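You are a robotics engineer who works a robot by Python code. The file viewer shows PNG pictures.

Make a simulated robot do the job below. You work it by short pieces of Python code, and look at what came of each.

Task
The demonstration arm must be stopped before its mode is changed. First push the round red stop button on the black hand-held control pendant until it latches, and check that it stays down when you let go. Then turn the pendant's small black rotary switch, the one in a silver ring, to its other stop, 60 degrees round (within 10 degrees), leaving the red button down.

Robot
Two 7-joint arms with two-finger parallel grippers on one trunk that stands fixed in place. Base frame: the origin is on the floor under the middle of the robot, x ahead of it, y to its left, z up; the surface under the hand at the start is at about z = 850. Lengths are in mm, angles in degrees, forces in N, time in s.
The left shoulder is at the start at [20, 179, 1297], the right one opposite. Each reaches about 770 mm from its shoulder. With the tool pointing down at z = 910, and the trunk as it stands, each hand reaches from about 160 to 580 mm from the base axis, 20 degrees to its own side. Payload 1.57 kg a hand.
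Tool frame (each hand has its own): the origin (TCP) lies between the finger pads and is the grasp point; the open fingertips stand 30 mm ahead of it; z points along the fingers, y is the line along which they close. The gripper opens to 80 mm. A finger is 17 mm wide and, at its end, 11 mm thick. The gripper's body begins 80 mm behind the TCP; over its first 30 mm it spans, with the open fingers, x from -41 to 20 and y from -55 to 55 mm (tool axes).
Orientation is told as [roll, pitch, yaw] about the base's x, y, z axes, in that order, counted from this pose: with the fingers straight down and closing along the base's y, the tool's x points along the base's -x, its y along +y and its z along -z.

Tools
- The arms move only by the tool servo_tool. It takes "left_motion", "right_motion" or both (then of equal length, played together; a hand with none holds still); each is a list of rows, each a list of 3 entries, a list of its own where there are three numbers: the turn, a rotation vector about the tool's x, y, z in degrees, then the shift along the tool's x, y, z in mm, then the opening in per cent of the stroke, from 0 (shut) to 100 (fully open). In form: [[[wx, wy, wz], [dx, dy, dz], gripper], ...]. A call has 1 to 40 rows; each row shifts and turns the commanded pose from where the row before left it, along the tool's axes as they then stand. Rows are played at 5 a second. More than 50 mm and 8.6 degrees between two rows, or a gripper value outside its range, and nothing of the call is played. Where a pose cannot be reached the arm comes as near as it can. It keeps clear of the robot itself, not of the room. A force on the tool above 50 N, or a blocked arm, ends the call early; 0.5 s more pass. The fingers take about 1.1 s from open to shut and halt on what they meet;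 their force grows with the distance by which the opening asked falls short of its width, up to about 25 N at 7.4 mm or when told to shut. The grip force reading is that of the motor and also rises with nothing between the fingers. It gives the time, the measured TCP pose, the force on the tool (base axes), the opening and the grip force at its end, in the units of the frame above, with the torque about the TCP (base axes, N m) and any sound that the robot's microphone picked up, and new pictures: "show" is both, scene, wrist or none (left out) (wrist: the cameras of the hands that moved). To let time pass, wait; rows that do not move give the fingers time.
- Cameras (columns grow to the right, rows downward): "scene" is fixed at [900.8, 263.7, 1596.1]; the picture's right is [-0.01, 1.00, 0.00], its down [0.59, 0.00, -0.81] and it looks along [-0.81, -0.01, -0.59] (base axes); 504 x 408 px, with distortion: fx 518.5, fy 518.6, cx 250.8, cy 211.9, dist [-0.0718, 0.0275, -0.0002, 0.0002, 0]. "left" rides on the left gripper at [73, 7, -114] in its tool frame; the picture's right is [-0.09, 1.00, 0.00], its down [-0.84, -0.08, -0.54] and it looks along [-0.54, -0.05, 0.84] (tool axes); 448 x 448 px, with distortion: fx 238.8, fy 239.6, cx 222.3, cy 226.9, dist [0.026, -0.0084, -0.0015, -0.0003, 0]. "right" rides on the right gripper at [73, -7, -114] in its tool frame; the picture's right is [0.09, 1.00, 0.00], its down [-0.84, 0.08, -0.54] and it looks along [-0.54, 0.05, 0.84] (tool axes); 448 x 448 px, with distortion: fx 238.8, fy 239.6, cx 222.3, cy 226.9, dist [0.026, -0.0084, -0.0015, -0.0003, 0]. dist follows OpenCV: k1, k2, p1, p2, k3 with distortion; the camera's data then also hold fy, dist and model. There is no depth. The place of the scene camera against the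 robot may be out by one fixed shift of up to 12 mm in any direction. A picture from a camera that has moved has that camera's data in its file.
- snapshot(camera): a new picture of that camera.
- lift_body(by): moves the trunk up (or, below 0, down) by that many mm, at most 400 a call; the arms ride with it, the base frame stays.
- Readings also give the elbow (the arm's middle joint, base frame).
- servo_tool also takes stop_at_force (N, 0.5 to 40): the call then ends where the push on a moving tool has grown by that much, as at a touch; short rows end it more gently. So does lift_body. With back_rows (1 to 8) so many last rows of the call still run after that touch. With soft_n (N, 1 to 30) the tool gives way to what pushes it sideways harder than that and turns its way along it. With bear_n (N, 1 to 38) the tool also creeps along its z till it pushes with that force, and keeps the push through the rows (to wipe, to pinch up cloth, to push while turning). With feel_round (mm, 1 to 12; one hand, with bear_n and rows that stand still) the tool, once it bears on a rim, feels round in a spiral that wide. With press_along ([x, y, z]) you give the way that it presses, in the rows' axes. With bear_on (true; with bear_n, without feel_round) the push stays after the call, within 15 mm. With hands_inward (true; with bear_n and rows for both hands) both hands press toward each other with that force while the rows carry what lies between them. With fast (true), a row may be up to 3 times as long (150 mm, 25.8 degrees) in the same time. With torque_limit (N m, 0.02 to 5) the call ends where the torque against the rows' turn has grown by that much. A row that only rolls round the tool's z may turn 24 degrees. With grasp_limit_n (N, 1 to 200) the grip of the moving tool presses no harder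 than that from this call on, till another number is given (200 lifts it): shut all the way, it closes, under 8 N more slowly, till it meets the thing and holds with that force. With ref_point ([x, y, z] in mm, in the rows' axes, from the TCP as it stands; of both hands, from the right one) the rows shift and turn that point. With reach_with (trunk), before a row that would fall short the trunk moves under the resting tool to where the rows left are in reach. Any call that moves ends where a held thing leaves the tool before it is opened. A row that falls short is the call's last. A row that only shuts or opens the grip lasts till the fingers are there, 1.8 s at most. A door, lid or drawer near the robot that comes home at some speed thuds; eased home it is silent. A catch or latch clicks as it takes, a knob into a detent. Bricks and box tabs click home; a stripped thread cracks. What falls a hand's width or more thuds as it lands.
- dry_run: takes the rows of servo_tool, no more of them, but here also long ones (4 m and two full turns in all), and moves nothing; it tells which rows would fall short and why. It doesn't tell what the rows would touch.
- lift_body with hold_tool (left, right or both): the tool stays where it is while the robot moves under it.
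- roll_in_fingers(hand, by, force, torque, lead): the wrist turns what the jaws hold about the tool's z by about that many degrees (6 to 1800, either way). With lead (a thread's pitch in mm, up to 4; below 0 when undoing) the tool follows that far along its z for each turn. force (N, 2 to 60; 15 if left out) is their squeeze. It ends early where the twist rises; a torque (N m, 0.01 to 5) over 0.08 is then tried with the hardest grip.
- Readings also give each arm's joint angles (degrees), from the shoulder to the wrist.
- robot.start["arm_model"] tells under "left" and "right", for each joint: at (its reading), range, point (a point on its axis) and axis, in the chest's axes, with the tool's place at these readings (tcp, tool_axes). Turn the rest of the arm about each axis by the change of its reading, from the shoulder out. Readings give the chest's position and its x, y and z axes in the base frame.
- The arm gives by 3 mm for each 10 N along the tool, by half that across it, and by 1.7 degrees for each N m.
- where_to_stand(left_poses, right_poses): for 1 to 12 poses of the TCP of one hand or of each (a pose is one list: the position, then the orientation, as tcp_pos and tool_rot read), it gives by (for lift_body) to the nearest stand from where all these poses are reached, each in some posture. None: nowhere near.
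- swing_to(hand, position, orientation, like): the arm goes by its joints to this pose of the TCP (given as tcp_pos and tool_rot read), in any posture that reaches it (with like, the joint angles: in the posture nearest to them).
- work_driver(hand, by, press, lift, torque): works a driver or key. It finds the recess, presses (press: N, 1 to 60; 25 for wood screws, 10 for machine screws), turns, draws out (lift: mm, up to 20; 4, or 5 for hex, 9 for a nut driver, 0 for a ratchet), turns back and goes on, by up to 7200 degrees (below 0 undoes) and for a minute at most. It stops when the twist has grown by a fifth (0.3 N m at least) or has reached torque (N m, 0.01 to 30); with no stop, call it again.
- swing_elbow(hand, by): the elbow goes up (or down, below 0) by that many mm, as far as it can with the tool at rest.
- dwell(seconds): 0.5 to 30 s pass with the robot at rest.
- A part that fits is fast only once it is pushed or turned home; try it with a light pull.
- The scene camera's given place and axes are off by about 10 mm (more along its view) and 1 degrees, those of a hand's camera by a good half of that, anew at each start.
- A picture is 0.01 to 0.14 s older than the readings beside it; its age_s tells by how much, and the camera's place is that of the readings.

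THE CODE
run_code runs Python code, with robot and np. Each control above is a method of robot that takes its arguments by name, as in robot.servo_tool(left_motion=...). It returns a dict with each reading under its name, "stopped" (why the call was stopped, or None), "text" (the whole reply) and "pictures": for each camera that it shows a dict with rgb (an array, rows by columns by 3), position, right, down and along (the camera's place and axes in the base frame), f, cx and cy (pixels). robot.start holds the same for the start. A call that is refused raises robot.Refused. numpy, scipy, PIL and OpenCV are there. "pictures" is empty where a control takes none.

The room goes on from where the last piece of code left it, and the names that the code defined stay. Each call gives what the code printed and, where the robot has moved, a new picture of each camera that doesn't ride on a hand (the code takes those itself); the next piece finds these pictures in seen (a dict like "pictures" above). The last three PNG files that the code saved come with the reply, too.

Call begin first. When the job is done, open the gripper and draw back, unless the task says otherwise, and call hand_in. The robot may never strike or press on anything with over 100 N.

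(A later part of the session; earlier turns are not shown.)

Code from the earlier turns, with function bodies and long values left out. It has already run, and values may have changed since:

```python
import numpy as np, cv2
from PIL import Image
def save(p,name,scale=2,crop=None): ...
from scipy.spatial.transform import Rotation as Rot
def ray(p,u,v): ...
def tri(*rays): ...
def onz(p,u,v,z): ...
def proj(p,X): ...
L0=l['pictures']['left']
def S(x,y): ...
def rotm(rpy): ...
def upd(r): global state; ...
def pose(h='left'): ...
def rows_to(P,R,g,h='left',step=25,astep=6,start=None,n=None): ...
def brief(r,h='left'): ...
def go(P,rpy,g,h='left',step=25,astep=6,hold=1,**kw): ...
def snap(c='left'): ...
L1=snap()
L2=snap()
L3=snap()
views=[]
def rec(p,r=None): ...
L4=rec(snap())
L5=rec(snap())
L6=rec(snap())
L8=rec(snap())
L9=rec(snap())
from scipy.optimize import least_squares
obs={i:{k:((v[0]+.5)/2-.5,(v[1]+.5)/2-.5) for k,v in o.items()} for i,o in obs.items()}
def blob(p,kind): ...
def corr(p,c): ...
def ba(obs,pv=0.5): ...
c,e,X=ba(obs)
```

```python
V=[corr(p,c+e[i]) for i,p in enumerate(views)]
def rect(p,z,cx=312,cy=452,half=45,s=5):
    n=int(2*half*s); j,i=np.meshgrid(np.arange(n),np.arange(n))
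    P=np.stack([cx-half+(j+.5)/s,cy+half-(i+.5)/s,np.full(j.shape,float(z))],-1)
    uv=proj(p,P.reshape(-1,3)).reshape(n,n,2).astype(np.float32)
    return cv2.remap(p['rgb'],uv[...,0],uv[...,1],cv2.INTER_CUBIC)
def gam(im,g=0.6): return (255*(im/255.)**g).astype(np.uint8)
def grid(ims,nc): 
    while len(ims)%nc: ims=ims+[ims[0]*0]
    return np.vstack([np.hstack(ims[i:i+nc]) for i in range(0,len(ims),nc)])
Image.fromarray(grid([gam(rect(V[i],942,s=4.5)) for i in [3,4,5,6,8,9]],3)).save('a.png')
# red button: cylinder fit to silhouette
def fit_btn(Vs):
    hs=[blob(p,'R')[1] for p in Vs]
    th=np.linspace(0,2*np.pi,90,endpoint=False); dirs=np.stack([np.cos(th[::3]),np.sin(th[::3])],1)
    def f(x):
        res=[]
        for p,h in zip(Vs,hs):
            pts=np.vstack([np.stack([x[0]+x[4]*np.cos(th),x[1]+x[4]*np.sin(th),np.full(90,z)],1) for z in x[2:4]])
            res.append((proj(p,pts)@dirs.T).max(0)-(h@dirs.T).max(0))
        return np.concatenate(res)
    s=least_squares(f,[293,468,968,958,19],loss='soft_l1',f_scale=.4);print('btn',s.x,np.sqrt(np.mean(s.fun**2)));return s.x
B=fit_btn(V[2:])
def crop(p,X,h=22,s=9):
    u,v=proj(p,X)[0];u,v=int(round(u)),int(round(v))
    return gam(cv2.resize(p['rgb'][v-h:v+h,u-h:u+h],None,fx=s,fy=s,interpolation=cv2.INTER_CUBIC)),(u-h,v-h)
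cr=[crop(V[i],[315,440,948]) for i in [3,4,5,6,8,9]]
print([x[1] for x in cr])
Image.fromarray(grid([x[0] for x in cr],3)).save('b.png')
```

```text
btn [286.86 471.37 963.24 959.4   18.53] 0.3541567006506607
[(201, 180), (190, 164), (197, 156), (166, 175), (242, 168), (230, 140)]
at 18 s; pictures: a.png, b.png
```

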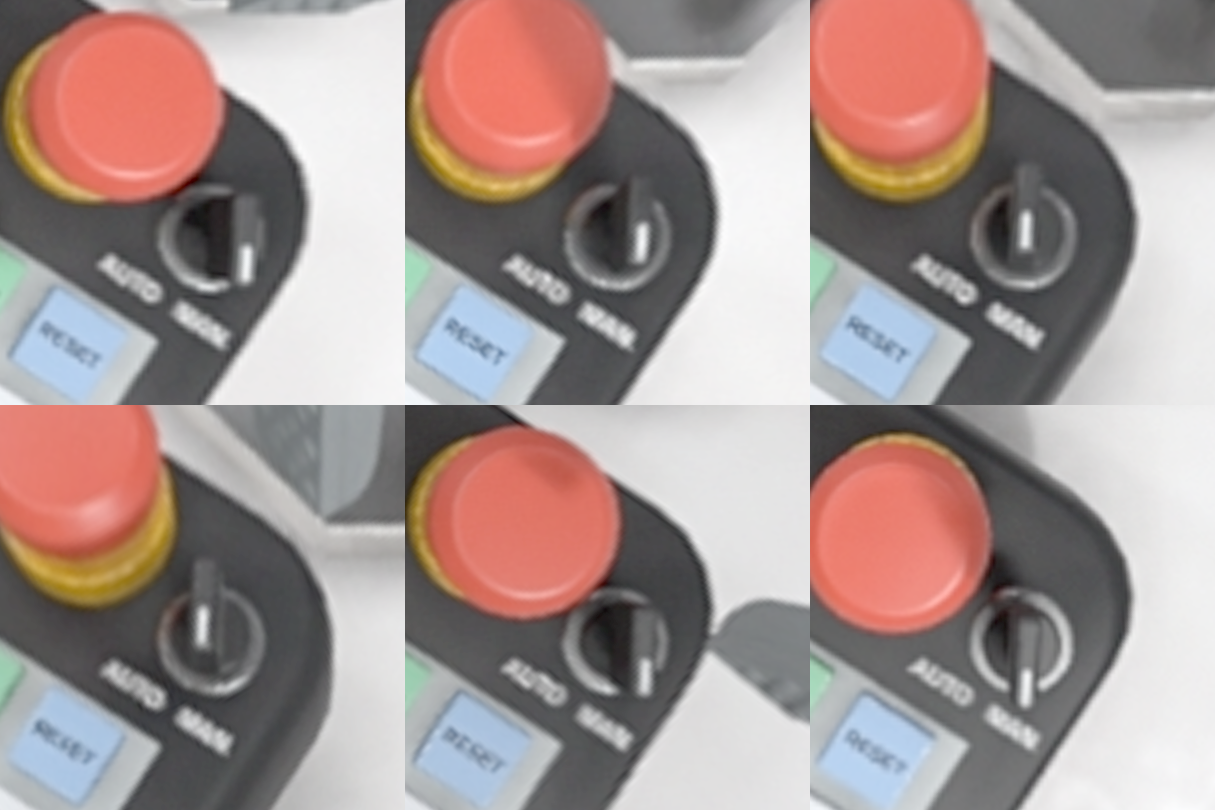

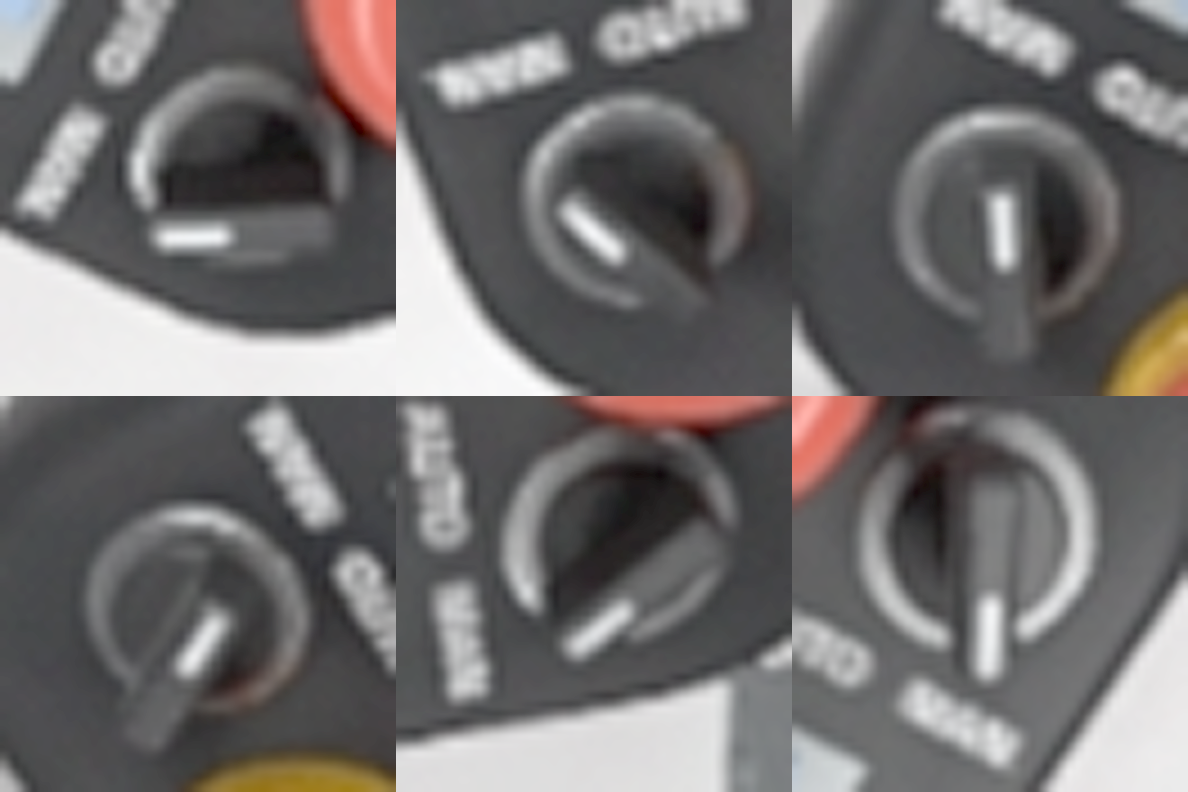

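```python
ids=[3,4,5,6,8,9]
def C(k,x,y):
    ox,oy=cr[k][1]; x-=396*(k%3); y-=396*(k//3)
    return ray(V[ids[k]],ox+(x+.5)/9-.5,oy+(y+.5)/9-.5)
tip=[(155,238),(563,206),(1000,192),(218,614),(569,655),(988,679)]
inn=[(233,236),(622,258),(1003,271),(186,673),(631,604),(990,597)]
end=[(332,228),(697,308),(1006,360),(140,745),(715,538),(996,474)]
ring=[(240,166),(638,200),(1007,214),(197,607),(620,538),(978,532)]
for n,pts in dict(tip=tip,inn=inn,end=end,ring=ring).items(): print(n,tri(*[C(k,*q) for k,q in enumerate(pts)]))
Image.fromarray(grid([gam(rect(V[i],955,cx=314.5,cy=440,half=20,s=10)) for i in ids],3)).save('a.png')
Image.fromarray(grid([gam(rect(V[i],965,cx=287,cy=471,half=25,s=8)) for i in ids],3)).save('b.png')
print(np.degrees(np.arctan2(*(X['A']-X['D'])[[1,0]])),np.degrees(np.arctan2(*(X['B']-X['C'])[[1,0]])))
```

```text
tip (array([313.66, 435.56, 957.35]), [0.33, 0.18, 0.31, 0.25, 0.22, 0.1])
inn (array([313.89, 443.33, 957.59]), [0.11, 0.21, 0.63, 0.25, 0.41, 0.09])
end (array([314.4 , 453.42, 956.41]), [0.04, 0.76, 0.8, 0.51, 0.4, 0.39])
ring (array([314.18, 444.32, 941.26]), [0.26, 0.38, 0.21, 0.1, 0.18, 0.07])
57.11457836823604 56.89517776849485
at 18 s; pictures: a.png, b.png
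```

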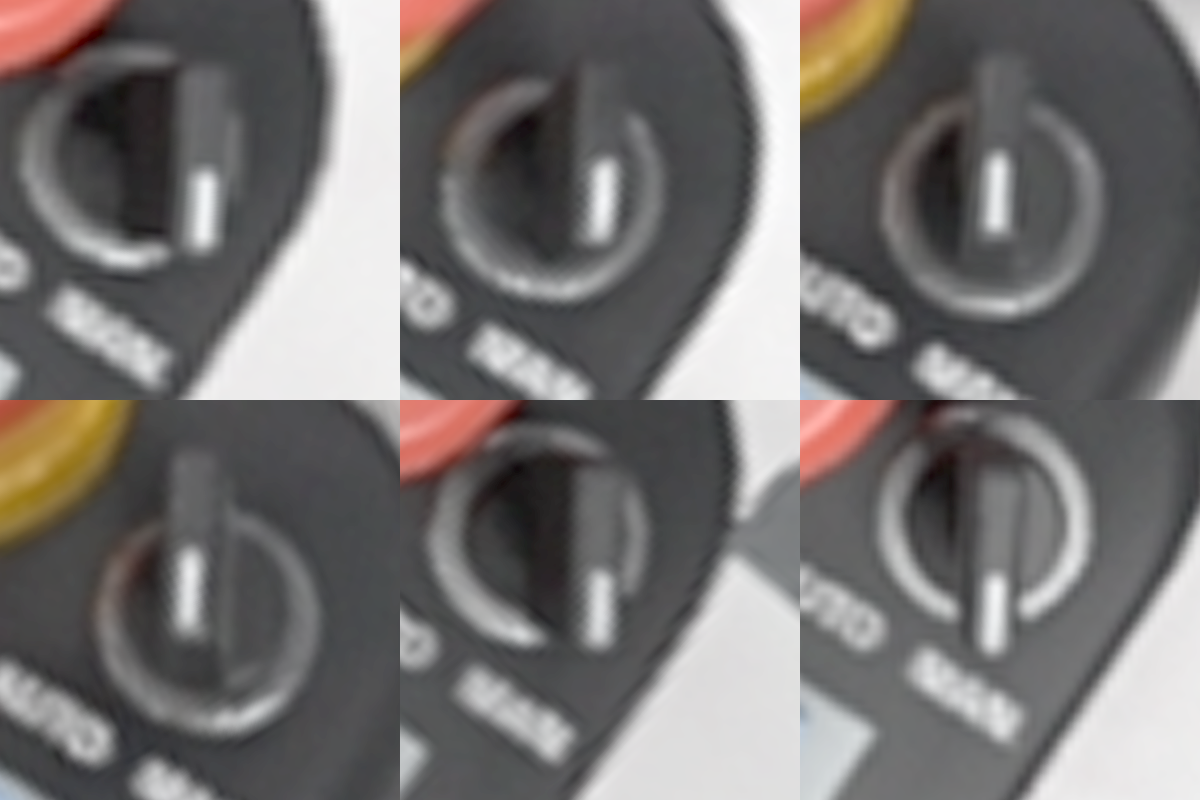

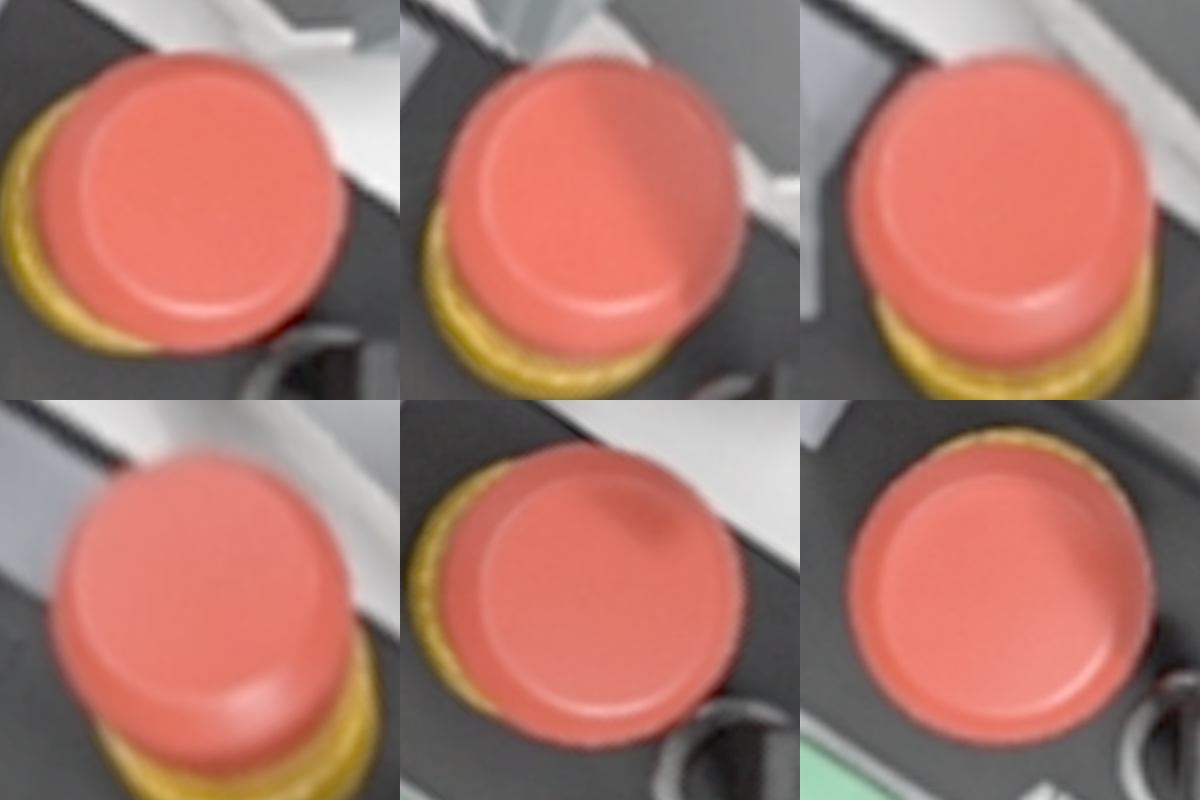

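```python
r=go([286.9,471.4,1035],[0,0,57],100)
r=go([286.9,471.4,1035],[0,0,57],0,hold=5)
r=go([286.9,471.4,1018],[0,0,57],0,hold=2)
H0=rec(snap()); save(H0,'l.png')
def mark(p,pts,name,crop=(150,130,310,290),s=6):
    im=cv2.resize(gam(p['rgb'],.75)[crop[1]:crop[3],crop[0]:crop[2]],None,fx=s,fy=s,interpolation=cv2.INTER_CUBIC)
    for u,v in proj(p,pts): cv2.circle(im,(int((u-crop[0]+.5)*s),int((v-crop[1]+.5)*s)),3,(0,255,0),-1)
    Image.fromarray(im).save(name)
def T(pts,ps=None):
    P,R=ps or pose(); return P+np.array(pts,float)@R.T
mark(corr(H0,c),np.vstack([T([[8.5,11,30],[8.5,-11,30],[8.5,0,30],[0,0,30]]),[[286.9,471.4,969],[313.66,435.56,957.35],X['A'],X['B']]]),'l2.png')
```

```text
{'stopped': None, 'clock': 23.7, 'left_tcp_pos': [287.4, 471.1, 1035.3], 'left_tool_rot': [0.0, -0.3, 57.1], 'left_contact_force': [-0.6, 0.2, 0.7], 'left_ft_torque': [0.05, -0.03, 0.03], 'left_opening': 80.1, 'left_grasp_force': 0.0, 'left_joint angles': [21.6, 98.9, -39.6, 101.7, 94.5, -70.9, 63.5], 'left_elbow': [31.3, 471.5, 1331.7]}
{'stopped': None, 'clock': 24.9, 'left_tcp_pos': [287.2, 471.4, 1035.3], 'left_tool_rot': [-0.2, 0.0, 56.7], 'left_contact_force': [-0.1, -0.7, 0.3], 'left_ft_torque': [0.0, 0.0, 0.0], 'left_opening': 0.0, 'left_grasp_force': 19.1, 'left_joint angles': [21.6, 98.9, -39.7, 101.3, 95.1, -70.8, 62.6], 'left_elbow': [31.3, 471.5, 1331.7]}
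{'stopped': None, 'clock': 25.8, 'left_tcp_pos': [286.3, 470.5, 1017.6], 'left_tool_rot': [-0.2, 0.1, 56.7], 'left_contact_force': [0.1, 0.2, -0.9], 'left_ft_torque': [-0.01, 0.0, 0.04], 'left_opening': 0.0, 'left_grasp_force': 19.9, 'left_joint angles': [20.6, 97.5, -41.1, 100.7, 93.6, -68.7, 62.8], 'left_elbow': [31.0, 469.6, 1320.2]}
at 26 s; pictures: scene, l.png, l2.png
```

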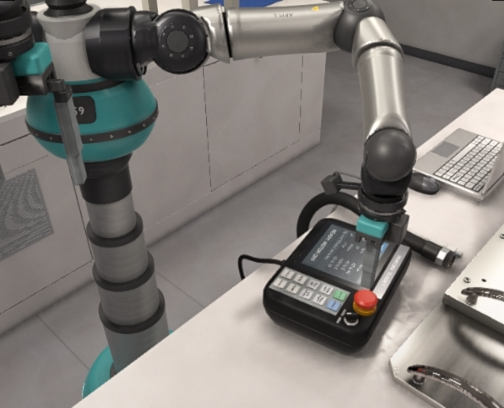

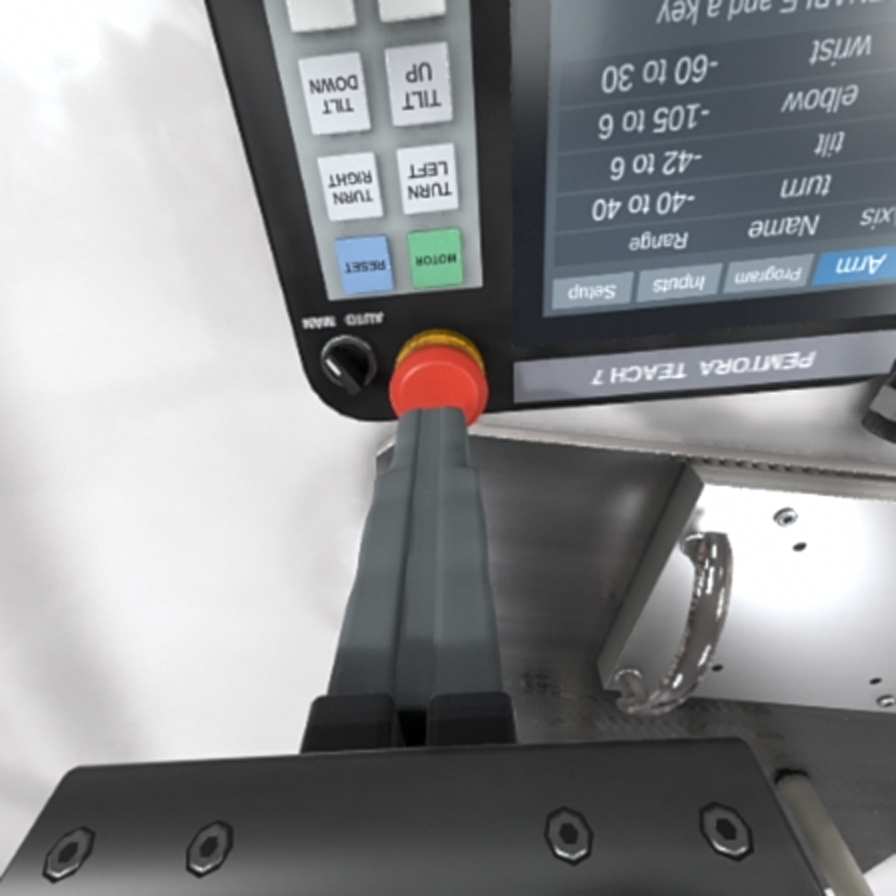

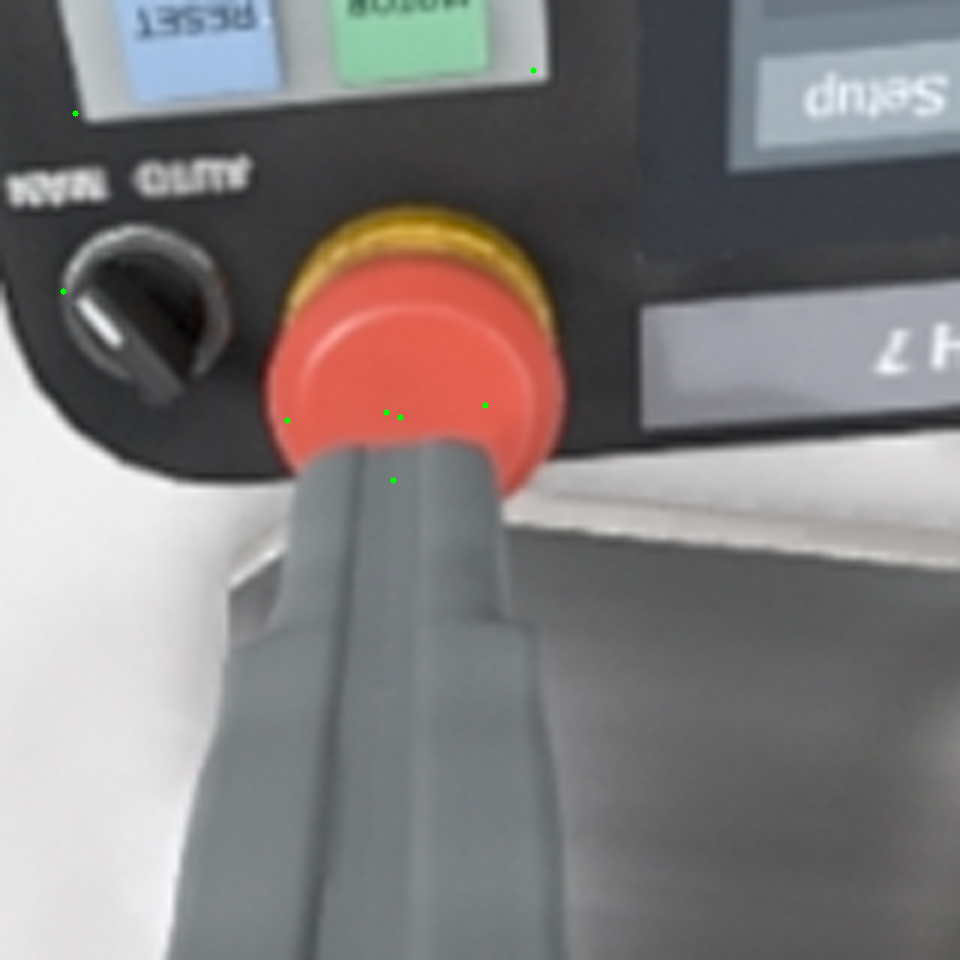

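```python
sc_before=seen['scene']
Z=[[0,0,0],[0,0,0],0]
r=upd(robot.servo_tool(left_motion=[[[0,0,0],[0,0,1.0],0]]*32,stop_at_force=3)); print(r['text'])
H1=snap(); 
mark(corr(H1,c),np.vstack([T([[8.5,11,30],[8.5,-11,30],[8.5,0,30],[0,0,30]]),[[286.9,471.4,969],[313.66,435.56,957.35],X['A'],X['B']]]),'l2.png')
```

```text
clock: 32.2
left_tcp_pos: [286.1, 471.1, 989.6]
left_tool_rot: [-0.2, 0.0, 56.7]
left_contact_force: [0.7, -0.4, 0.2]
left_ft_torque: [0.03, 0.0, 0.0]
left_opening: 0.0
left_grasp_force: 20.2
left_joint angles: [19.0, 94.6, -42.4, 99.0, 90.9, -66.2, 63.1]
left_elbow: [40.0, 470.1, 1307.7]
right_tcp_pos: [397.9, 49.3, 1301.9]
right_tool_rot: [0.0, 0.1, 0.0]
right_contact_force: [0.0, -0.3, 0.3]
right_ft_torque: [0.02, 0.03, 0.01]
right_opening: 79.9
right_grasp_force: 0.1
right_joint angles: [111.3, 5.0, -76.7, 70.2, -74.0, 110.7, -109.3]
right_elbow: [286.9, -177.6, 1412.3]
left joints allow a turn about the tool's z of: [230.0, -100.0]
trunk travel left (down, up): [-350.0, 220.0]
chest position: [-0.2, 0.8, 1296.1]
chest axes: [[1.0, 0.0, 0.0], [0.0, 1.0, 0.0], [0.0, 0.0, 1.0]]
stopped in row 30 (left hand): the force on the tool changed by as much as was asked; the commanded pose now lies on the row's line, as far along as the tool got
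at 32 s; pictures: scene, l2.png
```

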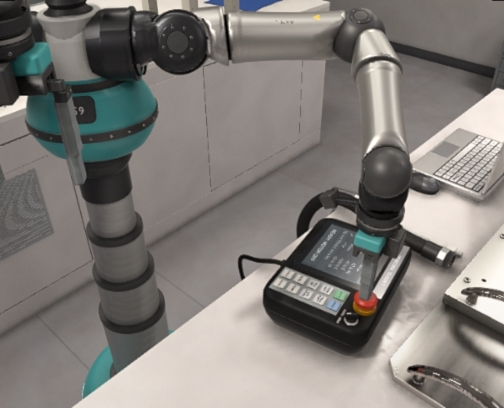

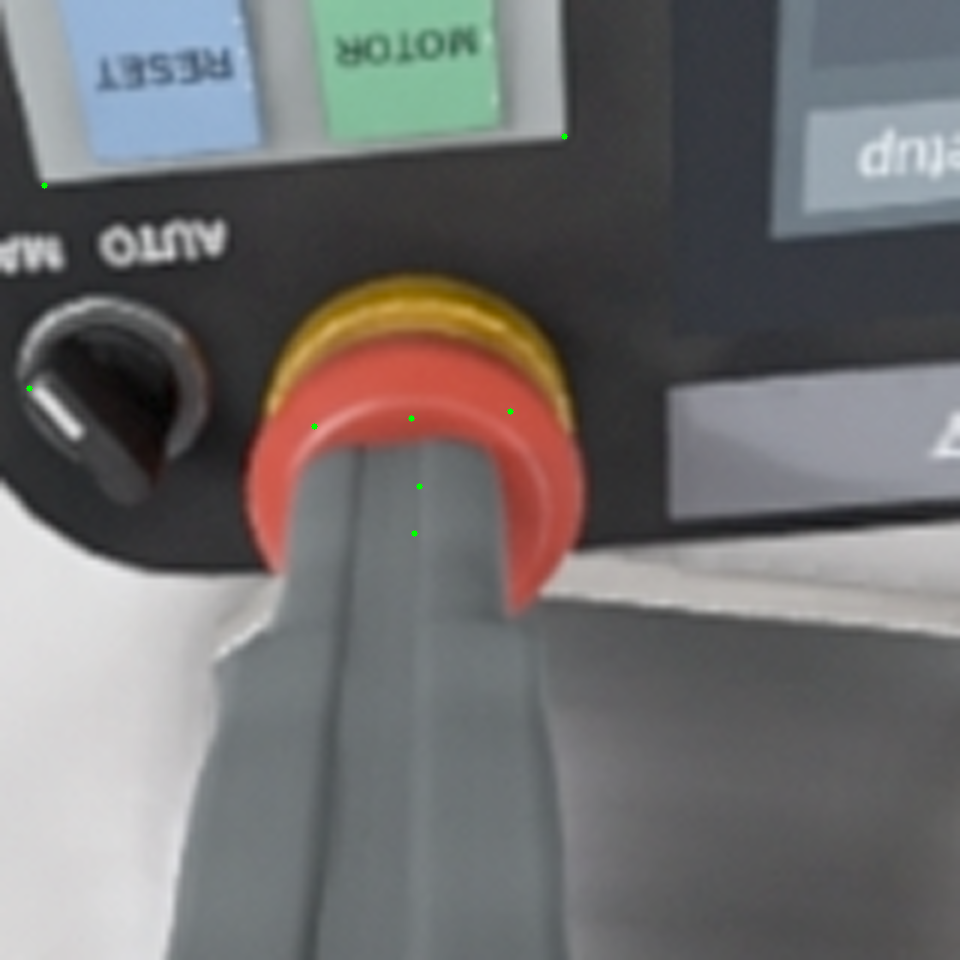

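```python
def extra(r): 
    return [ln for ln in r['text'].split('\n') if not ln.startswith(('left_','right_','clock','trunk','chest','left joints'))]
for i in range(6):
    r=upd(robot.servo_tool(left_motion=[[[0,0,0],[0,0,1.0],0],Z,Z]))
    print(r['left_tcp_pos'],r['left_contact_force'],r['left_ft_torque'],extra(r))
    if r['left_contact_force'][2]>20: break
H2=snap(); 
mark(corr(H2,c),np.vstack([[[313.66,435.56,957.35],X['A'],X['B']]]),'l2.png')
```

```text
[286.1, 471.1, 989.5] [-0.9, 0.3, 2.3] [0.03, 0.02, -0.03] []
[286.1, 471.1, 989.4] [-0.8, 0.2, 4.7] [-0.01, 0.03, 0.01] []
[286.0, 471.1, 989.2] [-0.7, -0.2, 6.2] [-0.03, 0.07, 0.0] []
[286.0, 471.2, 989.1] [-1.3, -1.2, 7.9] [-0.03, 0.01, -0.01] []
[286.9, 471.2, 990.0] [-1.3, -1.6, 10.6] [-0.08, 0.08, 0.01] []
[286.9, 471.1, 989.8] [-1.6, -0.1, 12.4] [-0.02, 0.08, -0.02] []
at 36 s; pictures: scene, l2.png
```

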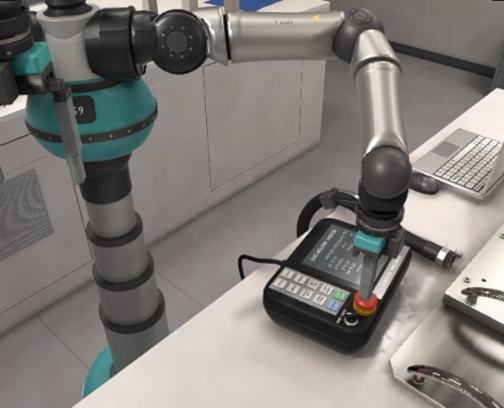

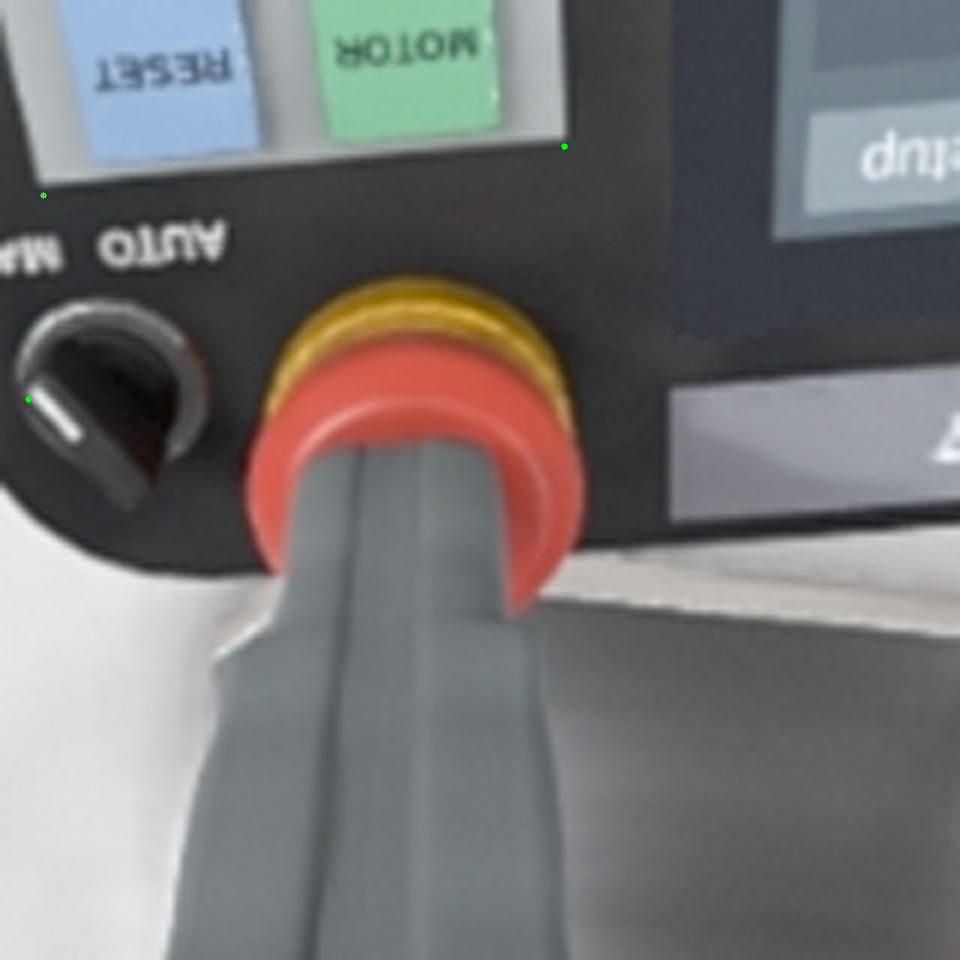

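```python
for i in range(10):
    r=upd(robot.servo_tool(left_motion=[[[0,0,0],[0,0,1.2],0],Z,Z]))
    print(r['left_tcp_pos'],r['left_contact_force'],r['left_ft_torque'],extra(r))
    if r['left_contact_force'][2]>30 or extra(r) or r['left_tcp_pos'][2]<983: break
H3=snap(); 
mark(corr(H3,c),np.vstack([[[313.66,435.56,957.35],X['A'],X['B']]]),'l2.png')
```

```text
[286.7, 470.9, 986.2] [-1.3, -1.0, 6.3] [-0.02, 0.03, 0.0] []
[286.6, 470.9, 986.3] [-1.8, -0.1, 9.3] [-0.04, 0.08, 0.01] []
[286.6, 470.9, 986.3] [-2.4, -0.8, 10.2] [-0.02, 0.07, 0.0] []
[286.6, 470.9, 986.2] [-2.3, 0.0, 12.8] [-0.04, 0.08, -0.02] []
[286.6, 470.9, 986.2] [-2.8, -1.0, 14.9] [-0.06, 0.13, -0.02] []
[286.6, 470.9, 986.2] [-3.6, -0.7, 18.6] [-0.04, 0.16, -0.02] []
[286.6, 470.9, 986.2] [-5.4, -3.1, 22.4] [-0.07, 0.16, -0.01] []
[286.6, 471.0, 986.2] [-4.4, -2.8, 23.0] [-0.11, 0.18, 0.0] []
[286.6, 470.9, 986.2] [-4.5, -1.1, 25.2] [-0.1, 0.14, -0.03] []
[286.7, 470.9, 986.2] [-5.4, -2.3, 26.5] [-0.08, 0.18, -0.05] []
at 43 s; pictures: scene, l2.png
```

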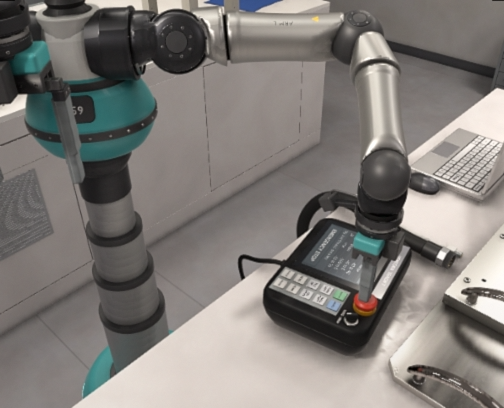

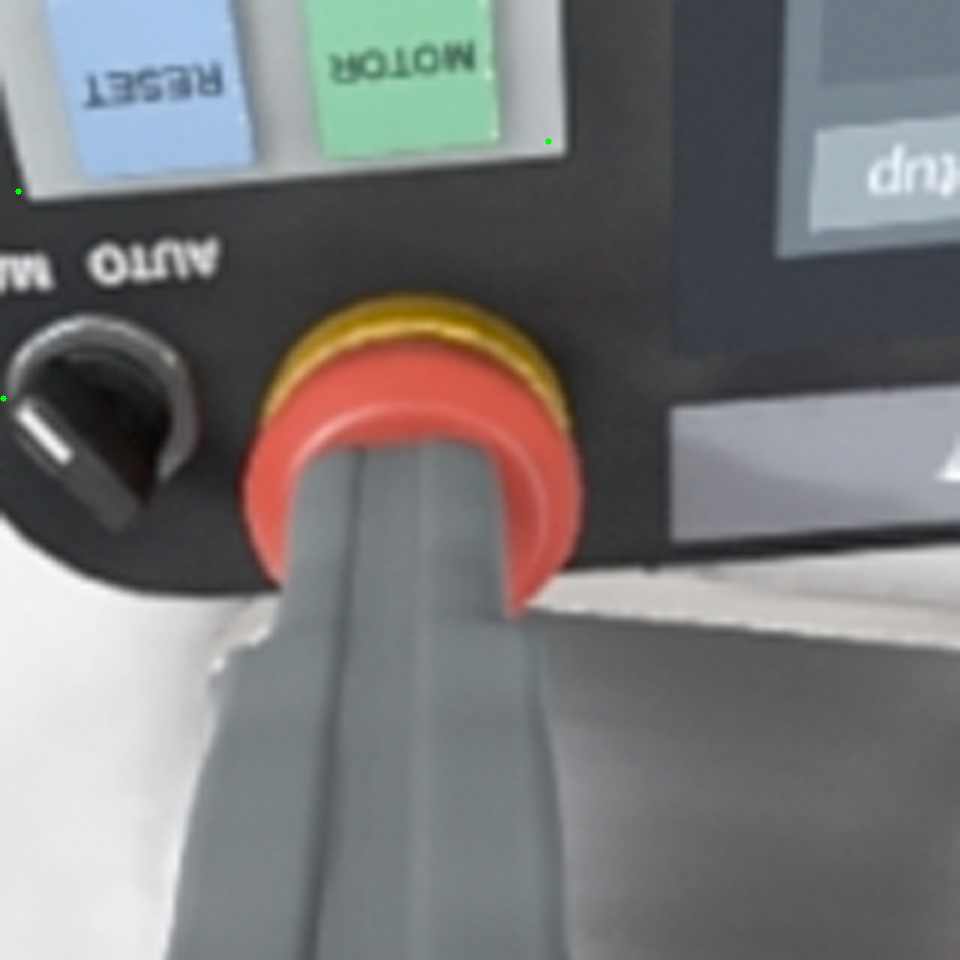

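```python
r=upd(robot.servo_tool(left_motion=[[[0,0,0],[0,0,-3.0],0]]*6+[[[0,0,0],[0,0,-7.0],0]]*4+[Z,Z])); brief(r); print(extra(r))
r=upd(robot.dwell(seconds=2)); print(extra(r))
H4=snap(); H4['tcp']=pose()
save(H4,'l.png')
a=cv2.resize(H0['rgb'][140:240,150:270],None,fx=5,fy=5,interpolation=cv2.INTER_CUBIC); b=cv2.resize(H4['rgb'][140:240,150:270],None,fx=5,fy=5,interpolation=cv2.INTER_CUBIC)
Image.fromarray(np.hstack([a,b])).save('b.png')
save(snap('scene'),'a.png',5,(230,180,470,380))
```

```text
{'stopped': None, 'clock': 45.9, 'left_tcp_pos': [287.1, 471.7, 1018.2], 'left_tool_rot': [-0.2, 0.0, 56.7], 'left_contact_force': [-0.8, 0.0, -0.2], 'left_ft_torque': [-0.02, -0.02, 0.01], 'left_opening': 0.0, 'left_grasp_force': 19.9, 'left_joint angles': [20.4, 97.5, -40.8, 100.7, 93.6, -68.8, 62.8], 'left_elbow': [30.9, 473.0, 1323.7]}
[]
[]
at 48 s; pictures: scene, l.png, b.png, a.png
```

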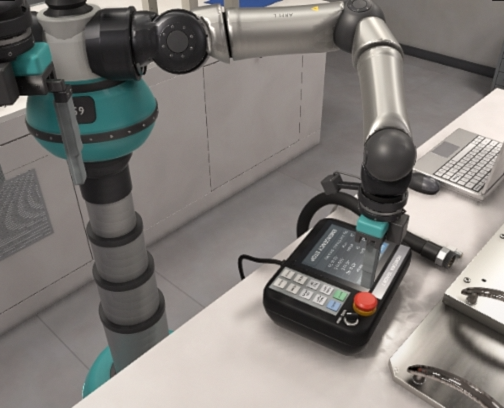

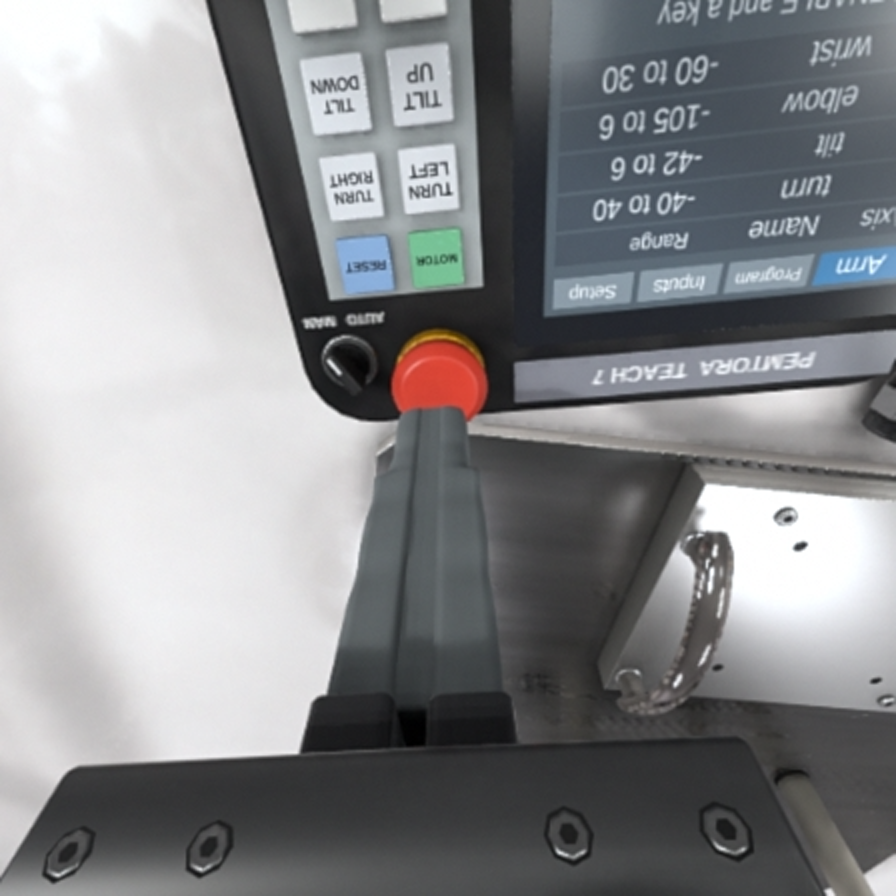

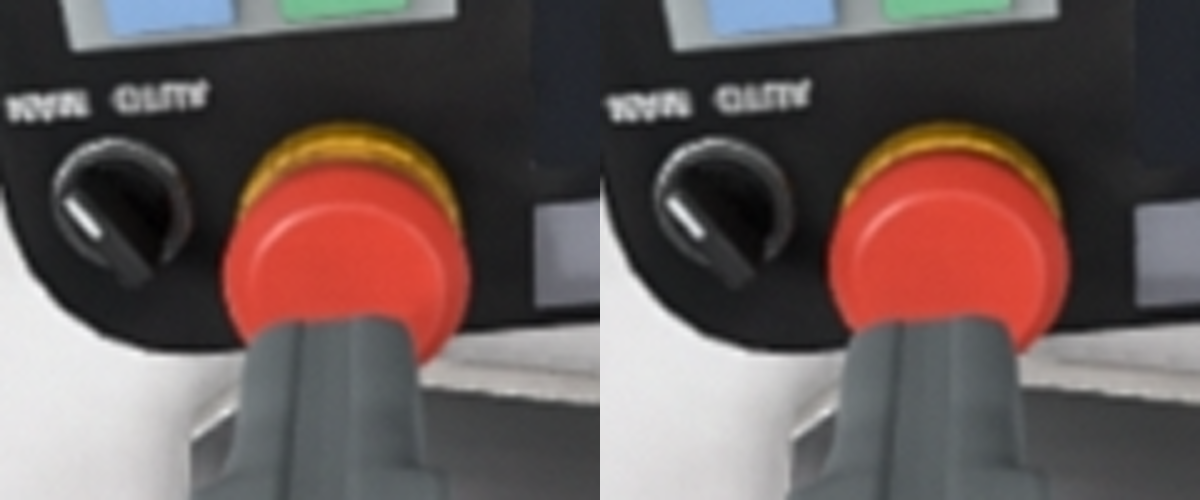

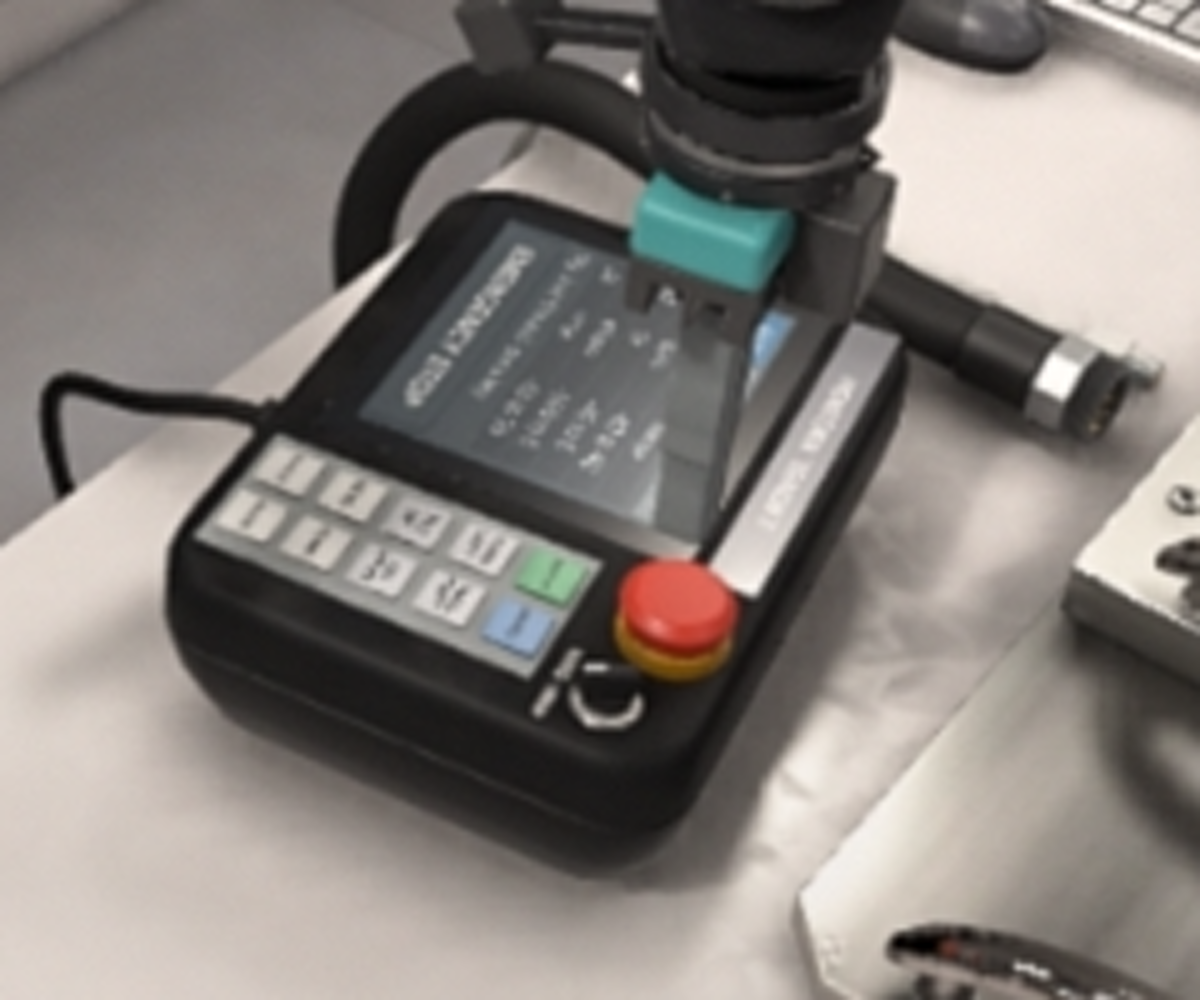

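```python
r=go([314.0,444.4,1015],[0,0,87],0,hold=2)
r=upd(robot.servo_tool(left_motion=[[[0,0,0],[0,0,5.0],0]]*4+[Z,Z],stop_at_force=4)); brief(r); print(extra(r))
G0=snap()
def cam_tool(p):  # camera pose from true mount nominal + correction, in tool frame
    q=dict(p); q['position']=np.array([73,7,-114.]); 
    P,R=views[0]['tcp']
    q['position']=R.T@(views[0]['position']-P); 
    for k in ['right','down','along']: q[k]=R.T@views[0][k]
    return q
mark(corr(G0,c),np.vstack([[[313.66,435.56,957.35],[314.4,453.4,957.35],X['A'],X['B']]]),'l2.png')
```

```text
{'stopped': None, 'clock': 49.6, 'left_tcp_pos': [314.1, 444.2, 1014.1], 'left_tool_rot': [0.5, 0.0, 87.1], 'left_contact_force': [-1.6, 0.3, 0.0], 'left_ft_torque': [0.0, -0.01, 0.03], 'left_opening': 0.0, 'left_grasp_force': 19.5, 'left_joint angles': [23.0, 87.6, -35.0, 100.1, 85.7, -79.1, 98.9], 'left_elbow': [52.3, 467.2, 1282.1]}
{'stopped': None, 'clock': 51.0, 'left_tcp_pos': [312.8, 444.3, 995.1], 'left_tool_rot': [0.5, 0.0, 87.0], 'left_contact_force': [0.1, -1.2, -0.1], 'left_ft_torque': [0.0, 0.0, 0.03], 'left_opening': 0.0, 'left_grasp_force': 19.6, 'left_joint angles': [21.6, 86.1, -36.2, 98.9, 84.1, -76.7, 98.6], 'left_elbow': [54.0, 468.7, 1272.8]}
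[]
at 51 s; pictures: scene, l2.png
```

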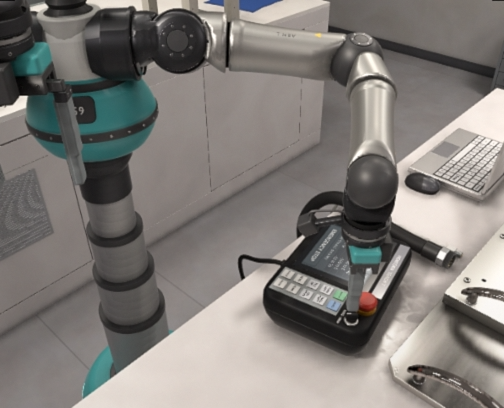

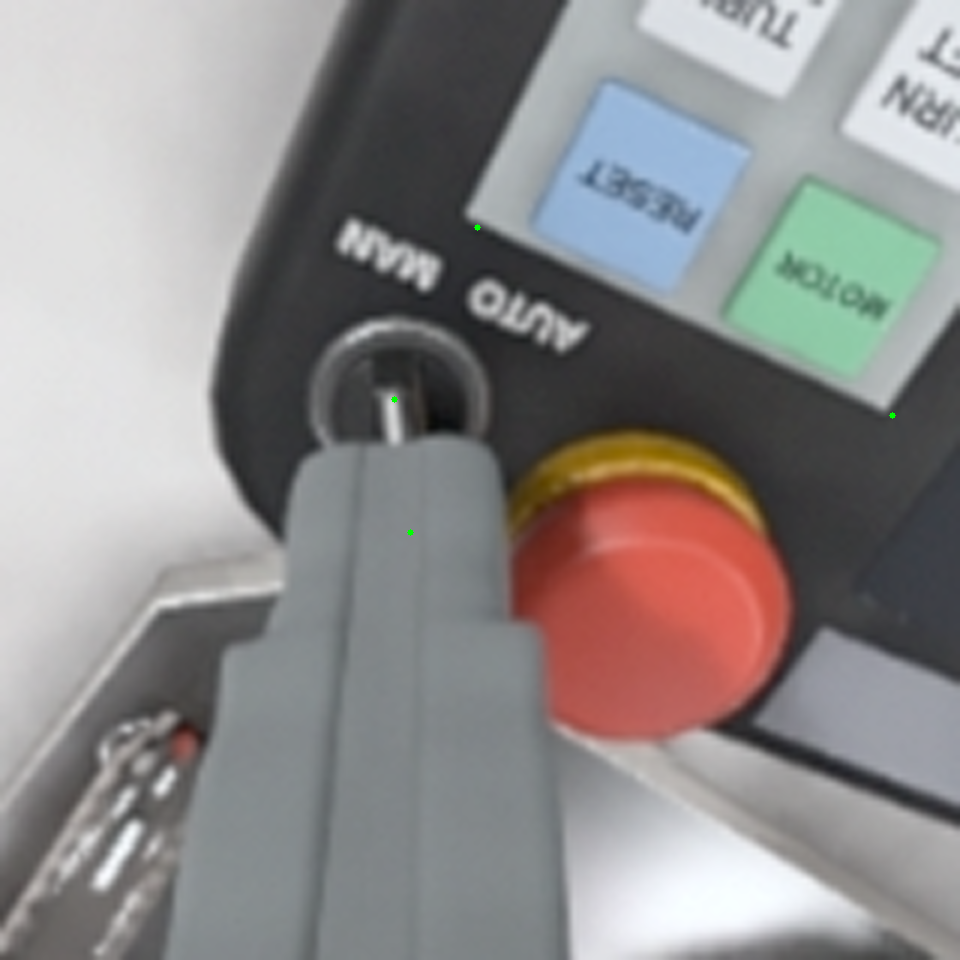

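```python
r=upd(robot.servo_tool(left_motion=[[[0,0,0],[0,0,2.0],0]]*4+[[[0,0,0],[0,0,0.8],0]]*16,stop_at_force=3)); brief(r); print(extra(r))
G1=snap()
mark(corr(G1,c),np.vstack([[[313.66,435.56,957.35],[314.4,453.4,957.35],X['A'],X['B']]]),'l2.png')
```

```text
{'stopped': "stopped in row 16 (left hand): the force on the tool changed by as much as was asked; the commanded pose now lies on the row's line, as far along as the tool got", 'clock': 54.8, 'left_tcp_pos': [312.5, 443.9, 979.6], 'left_tool_rot': [0.5, 0.0, 87.0], 'left_contact_force': [0.4, -0.3, 0.9], 'left_ft_torque': [-0.03, 0.04, 0.0], 'left_opening': 0.0, 'left_grasp_force': 19.6, 'left_joint angles': [20.6, 84.9, -37.0, 97.9, 82.8, -75.0, 98.4], 'left_elbow': [56.7, 470.8, 1264.6]}
["stopped in row 16 (left hand): the force on the tool changed by as much as was asked; the commanded pose now lies on the row's line, as far along as the tool got"]
at 55 s; pictures: scene, l2.png
```

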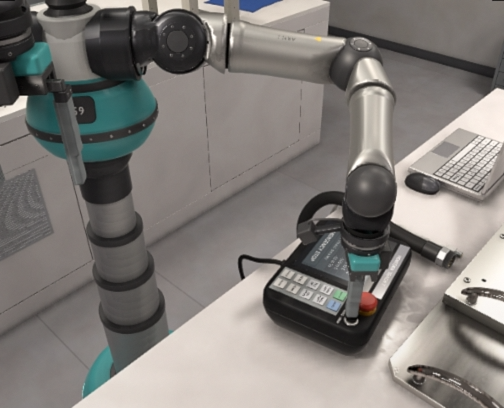

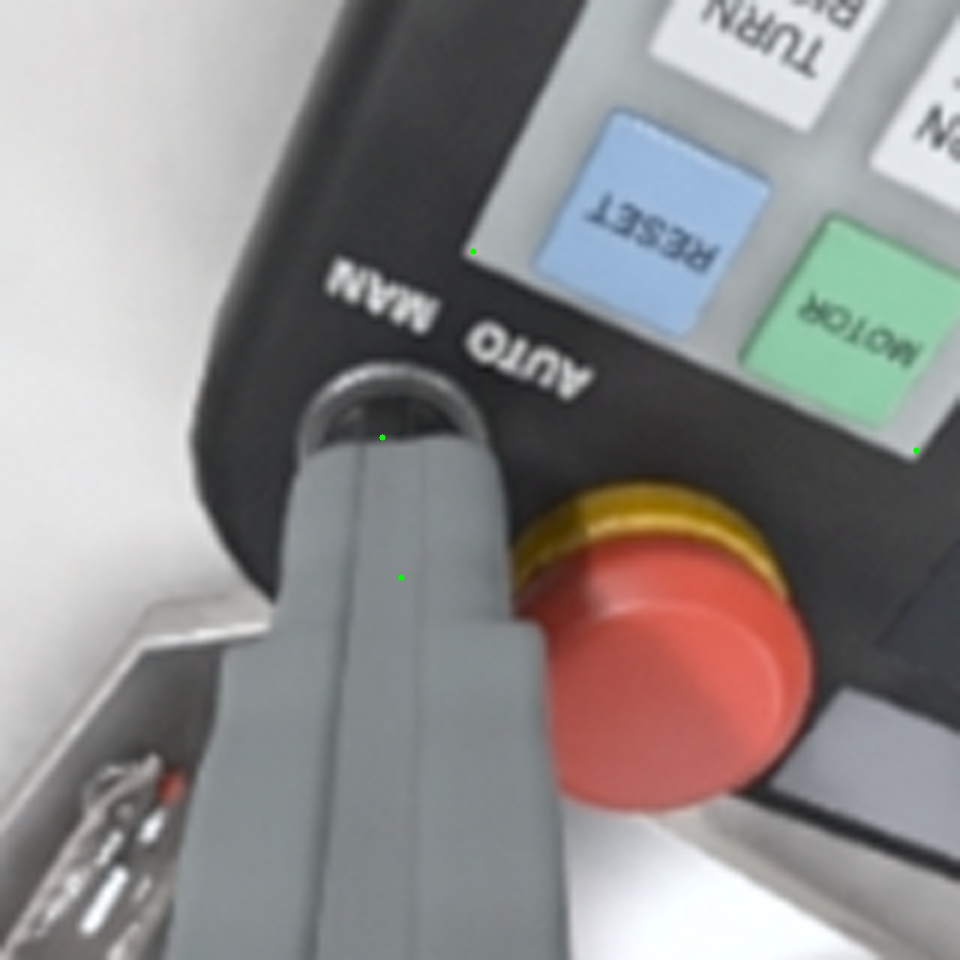

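```python
def row(w=(0,0,0),d=(0,0,0),g=0): return [list(map(float,w)),list(map(float,d)),g]
g=14
r=upd(robot.servo_tool(left_motion=[row(d=(0,0,-3)),row(d=(0,-1.1,0)),row(g=g),row(g=g),row(g=g)])); brief(r); print(extra(r))
G2=snap()
mark(corr(G2,c),np.vstack([[X['A'],X['B']]]),'l2.png',crop=(165,165,275,275),s=9)
```

```text
{'stopped': None, 'clock': 56.0, 'left_tcp_pos': [315.1, 443.6, 983.9], 'left_tool_rot': [0.6, -0.1, 87.0], 'left_contact_force': [0.0, -0.1, -0.3], 'left_ft_torque': [-0.01, 0.02, 0.02], 'left_opening': 11.1, 'left_grasp_force': 0.0, 'left_joint angles': [21.0, 84.8, -36.7, 98.1, 82.8, -75.8, 98.6], 'left_elbow': [58.3, 466.5, 1265.7]}
[]
at 56 s; pictures: scene, l2.png
```

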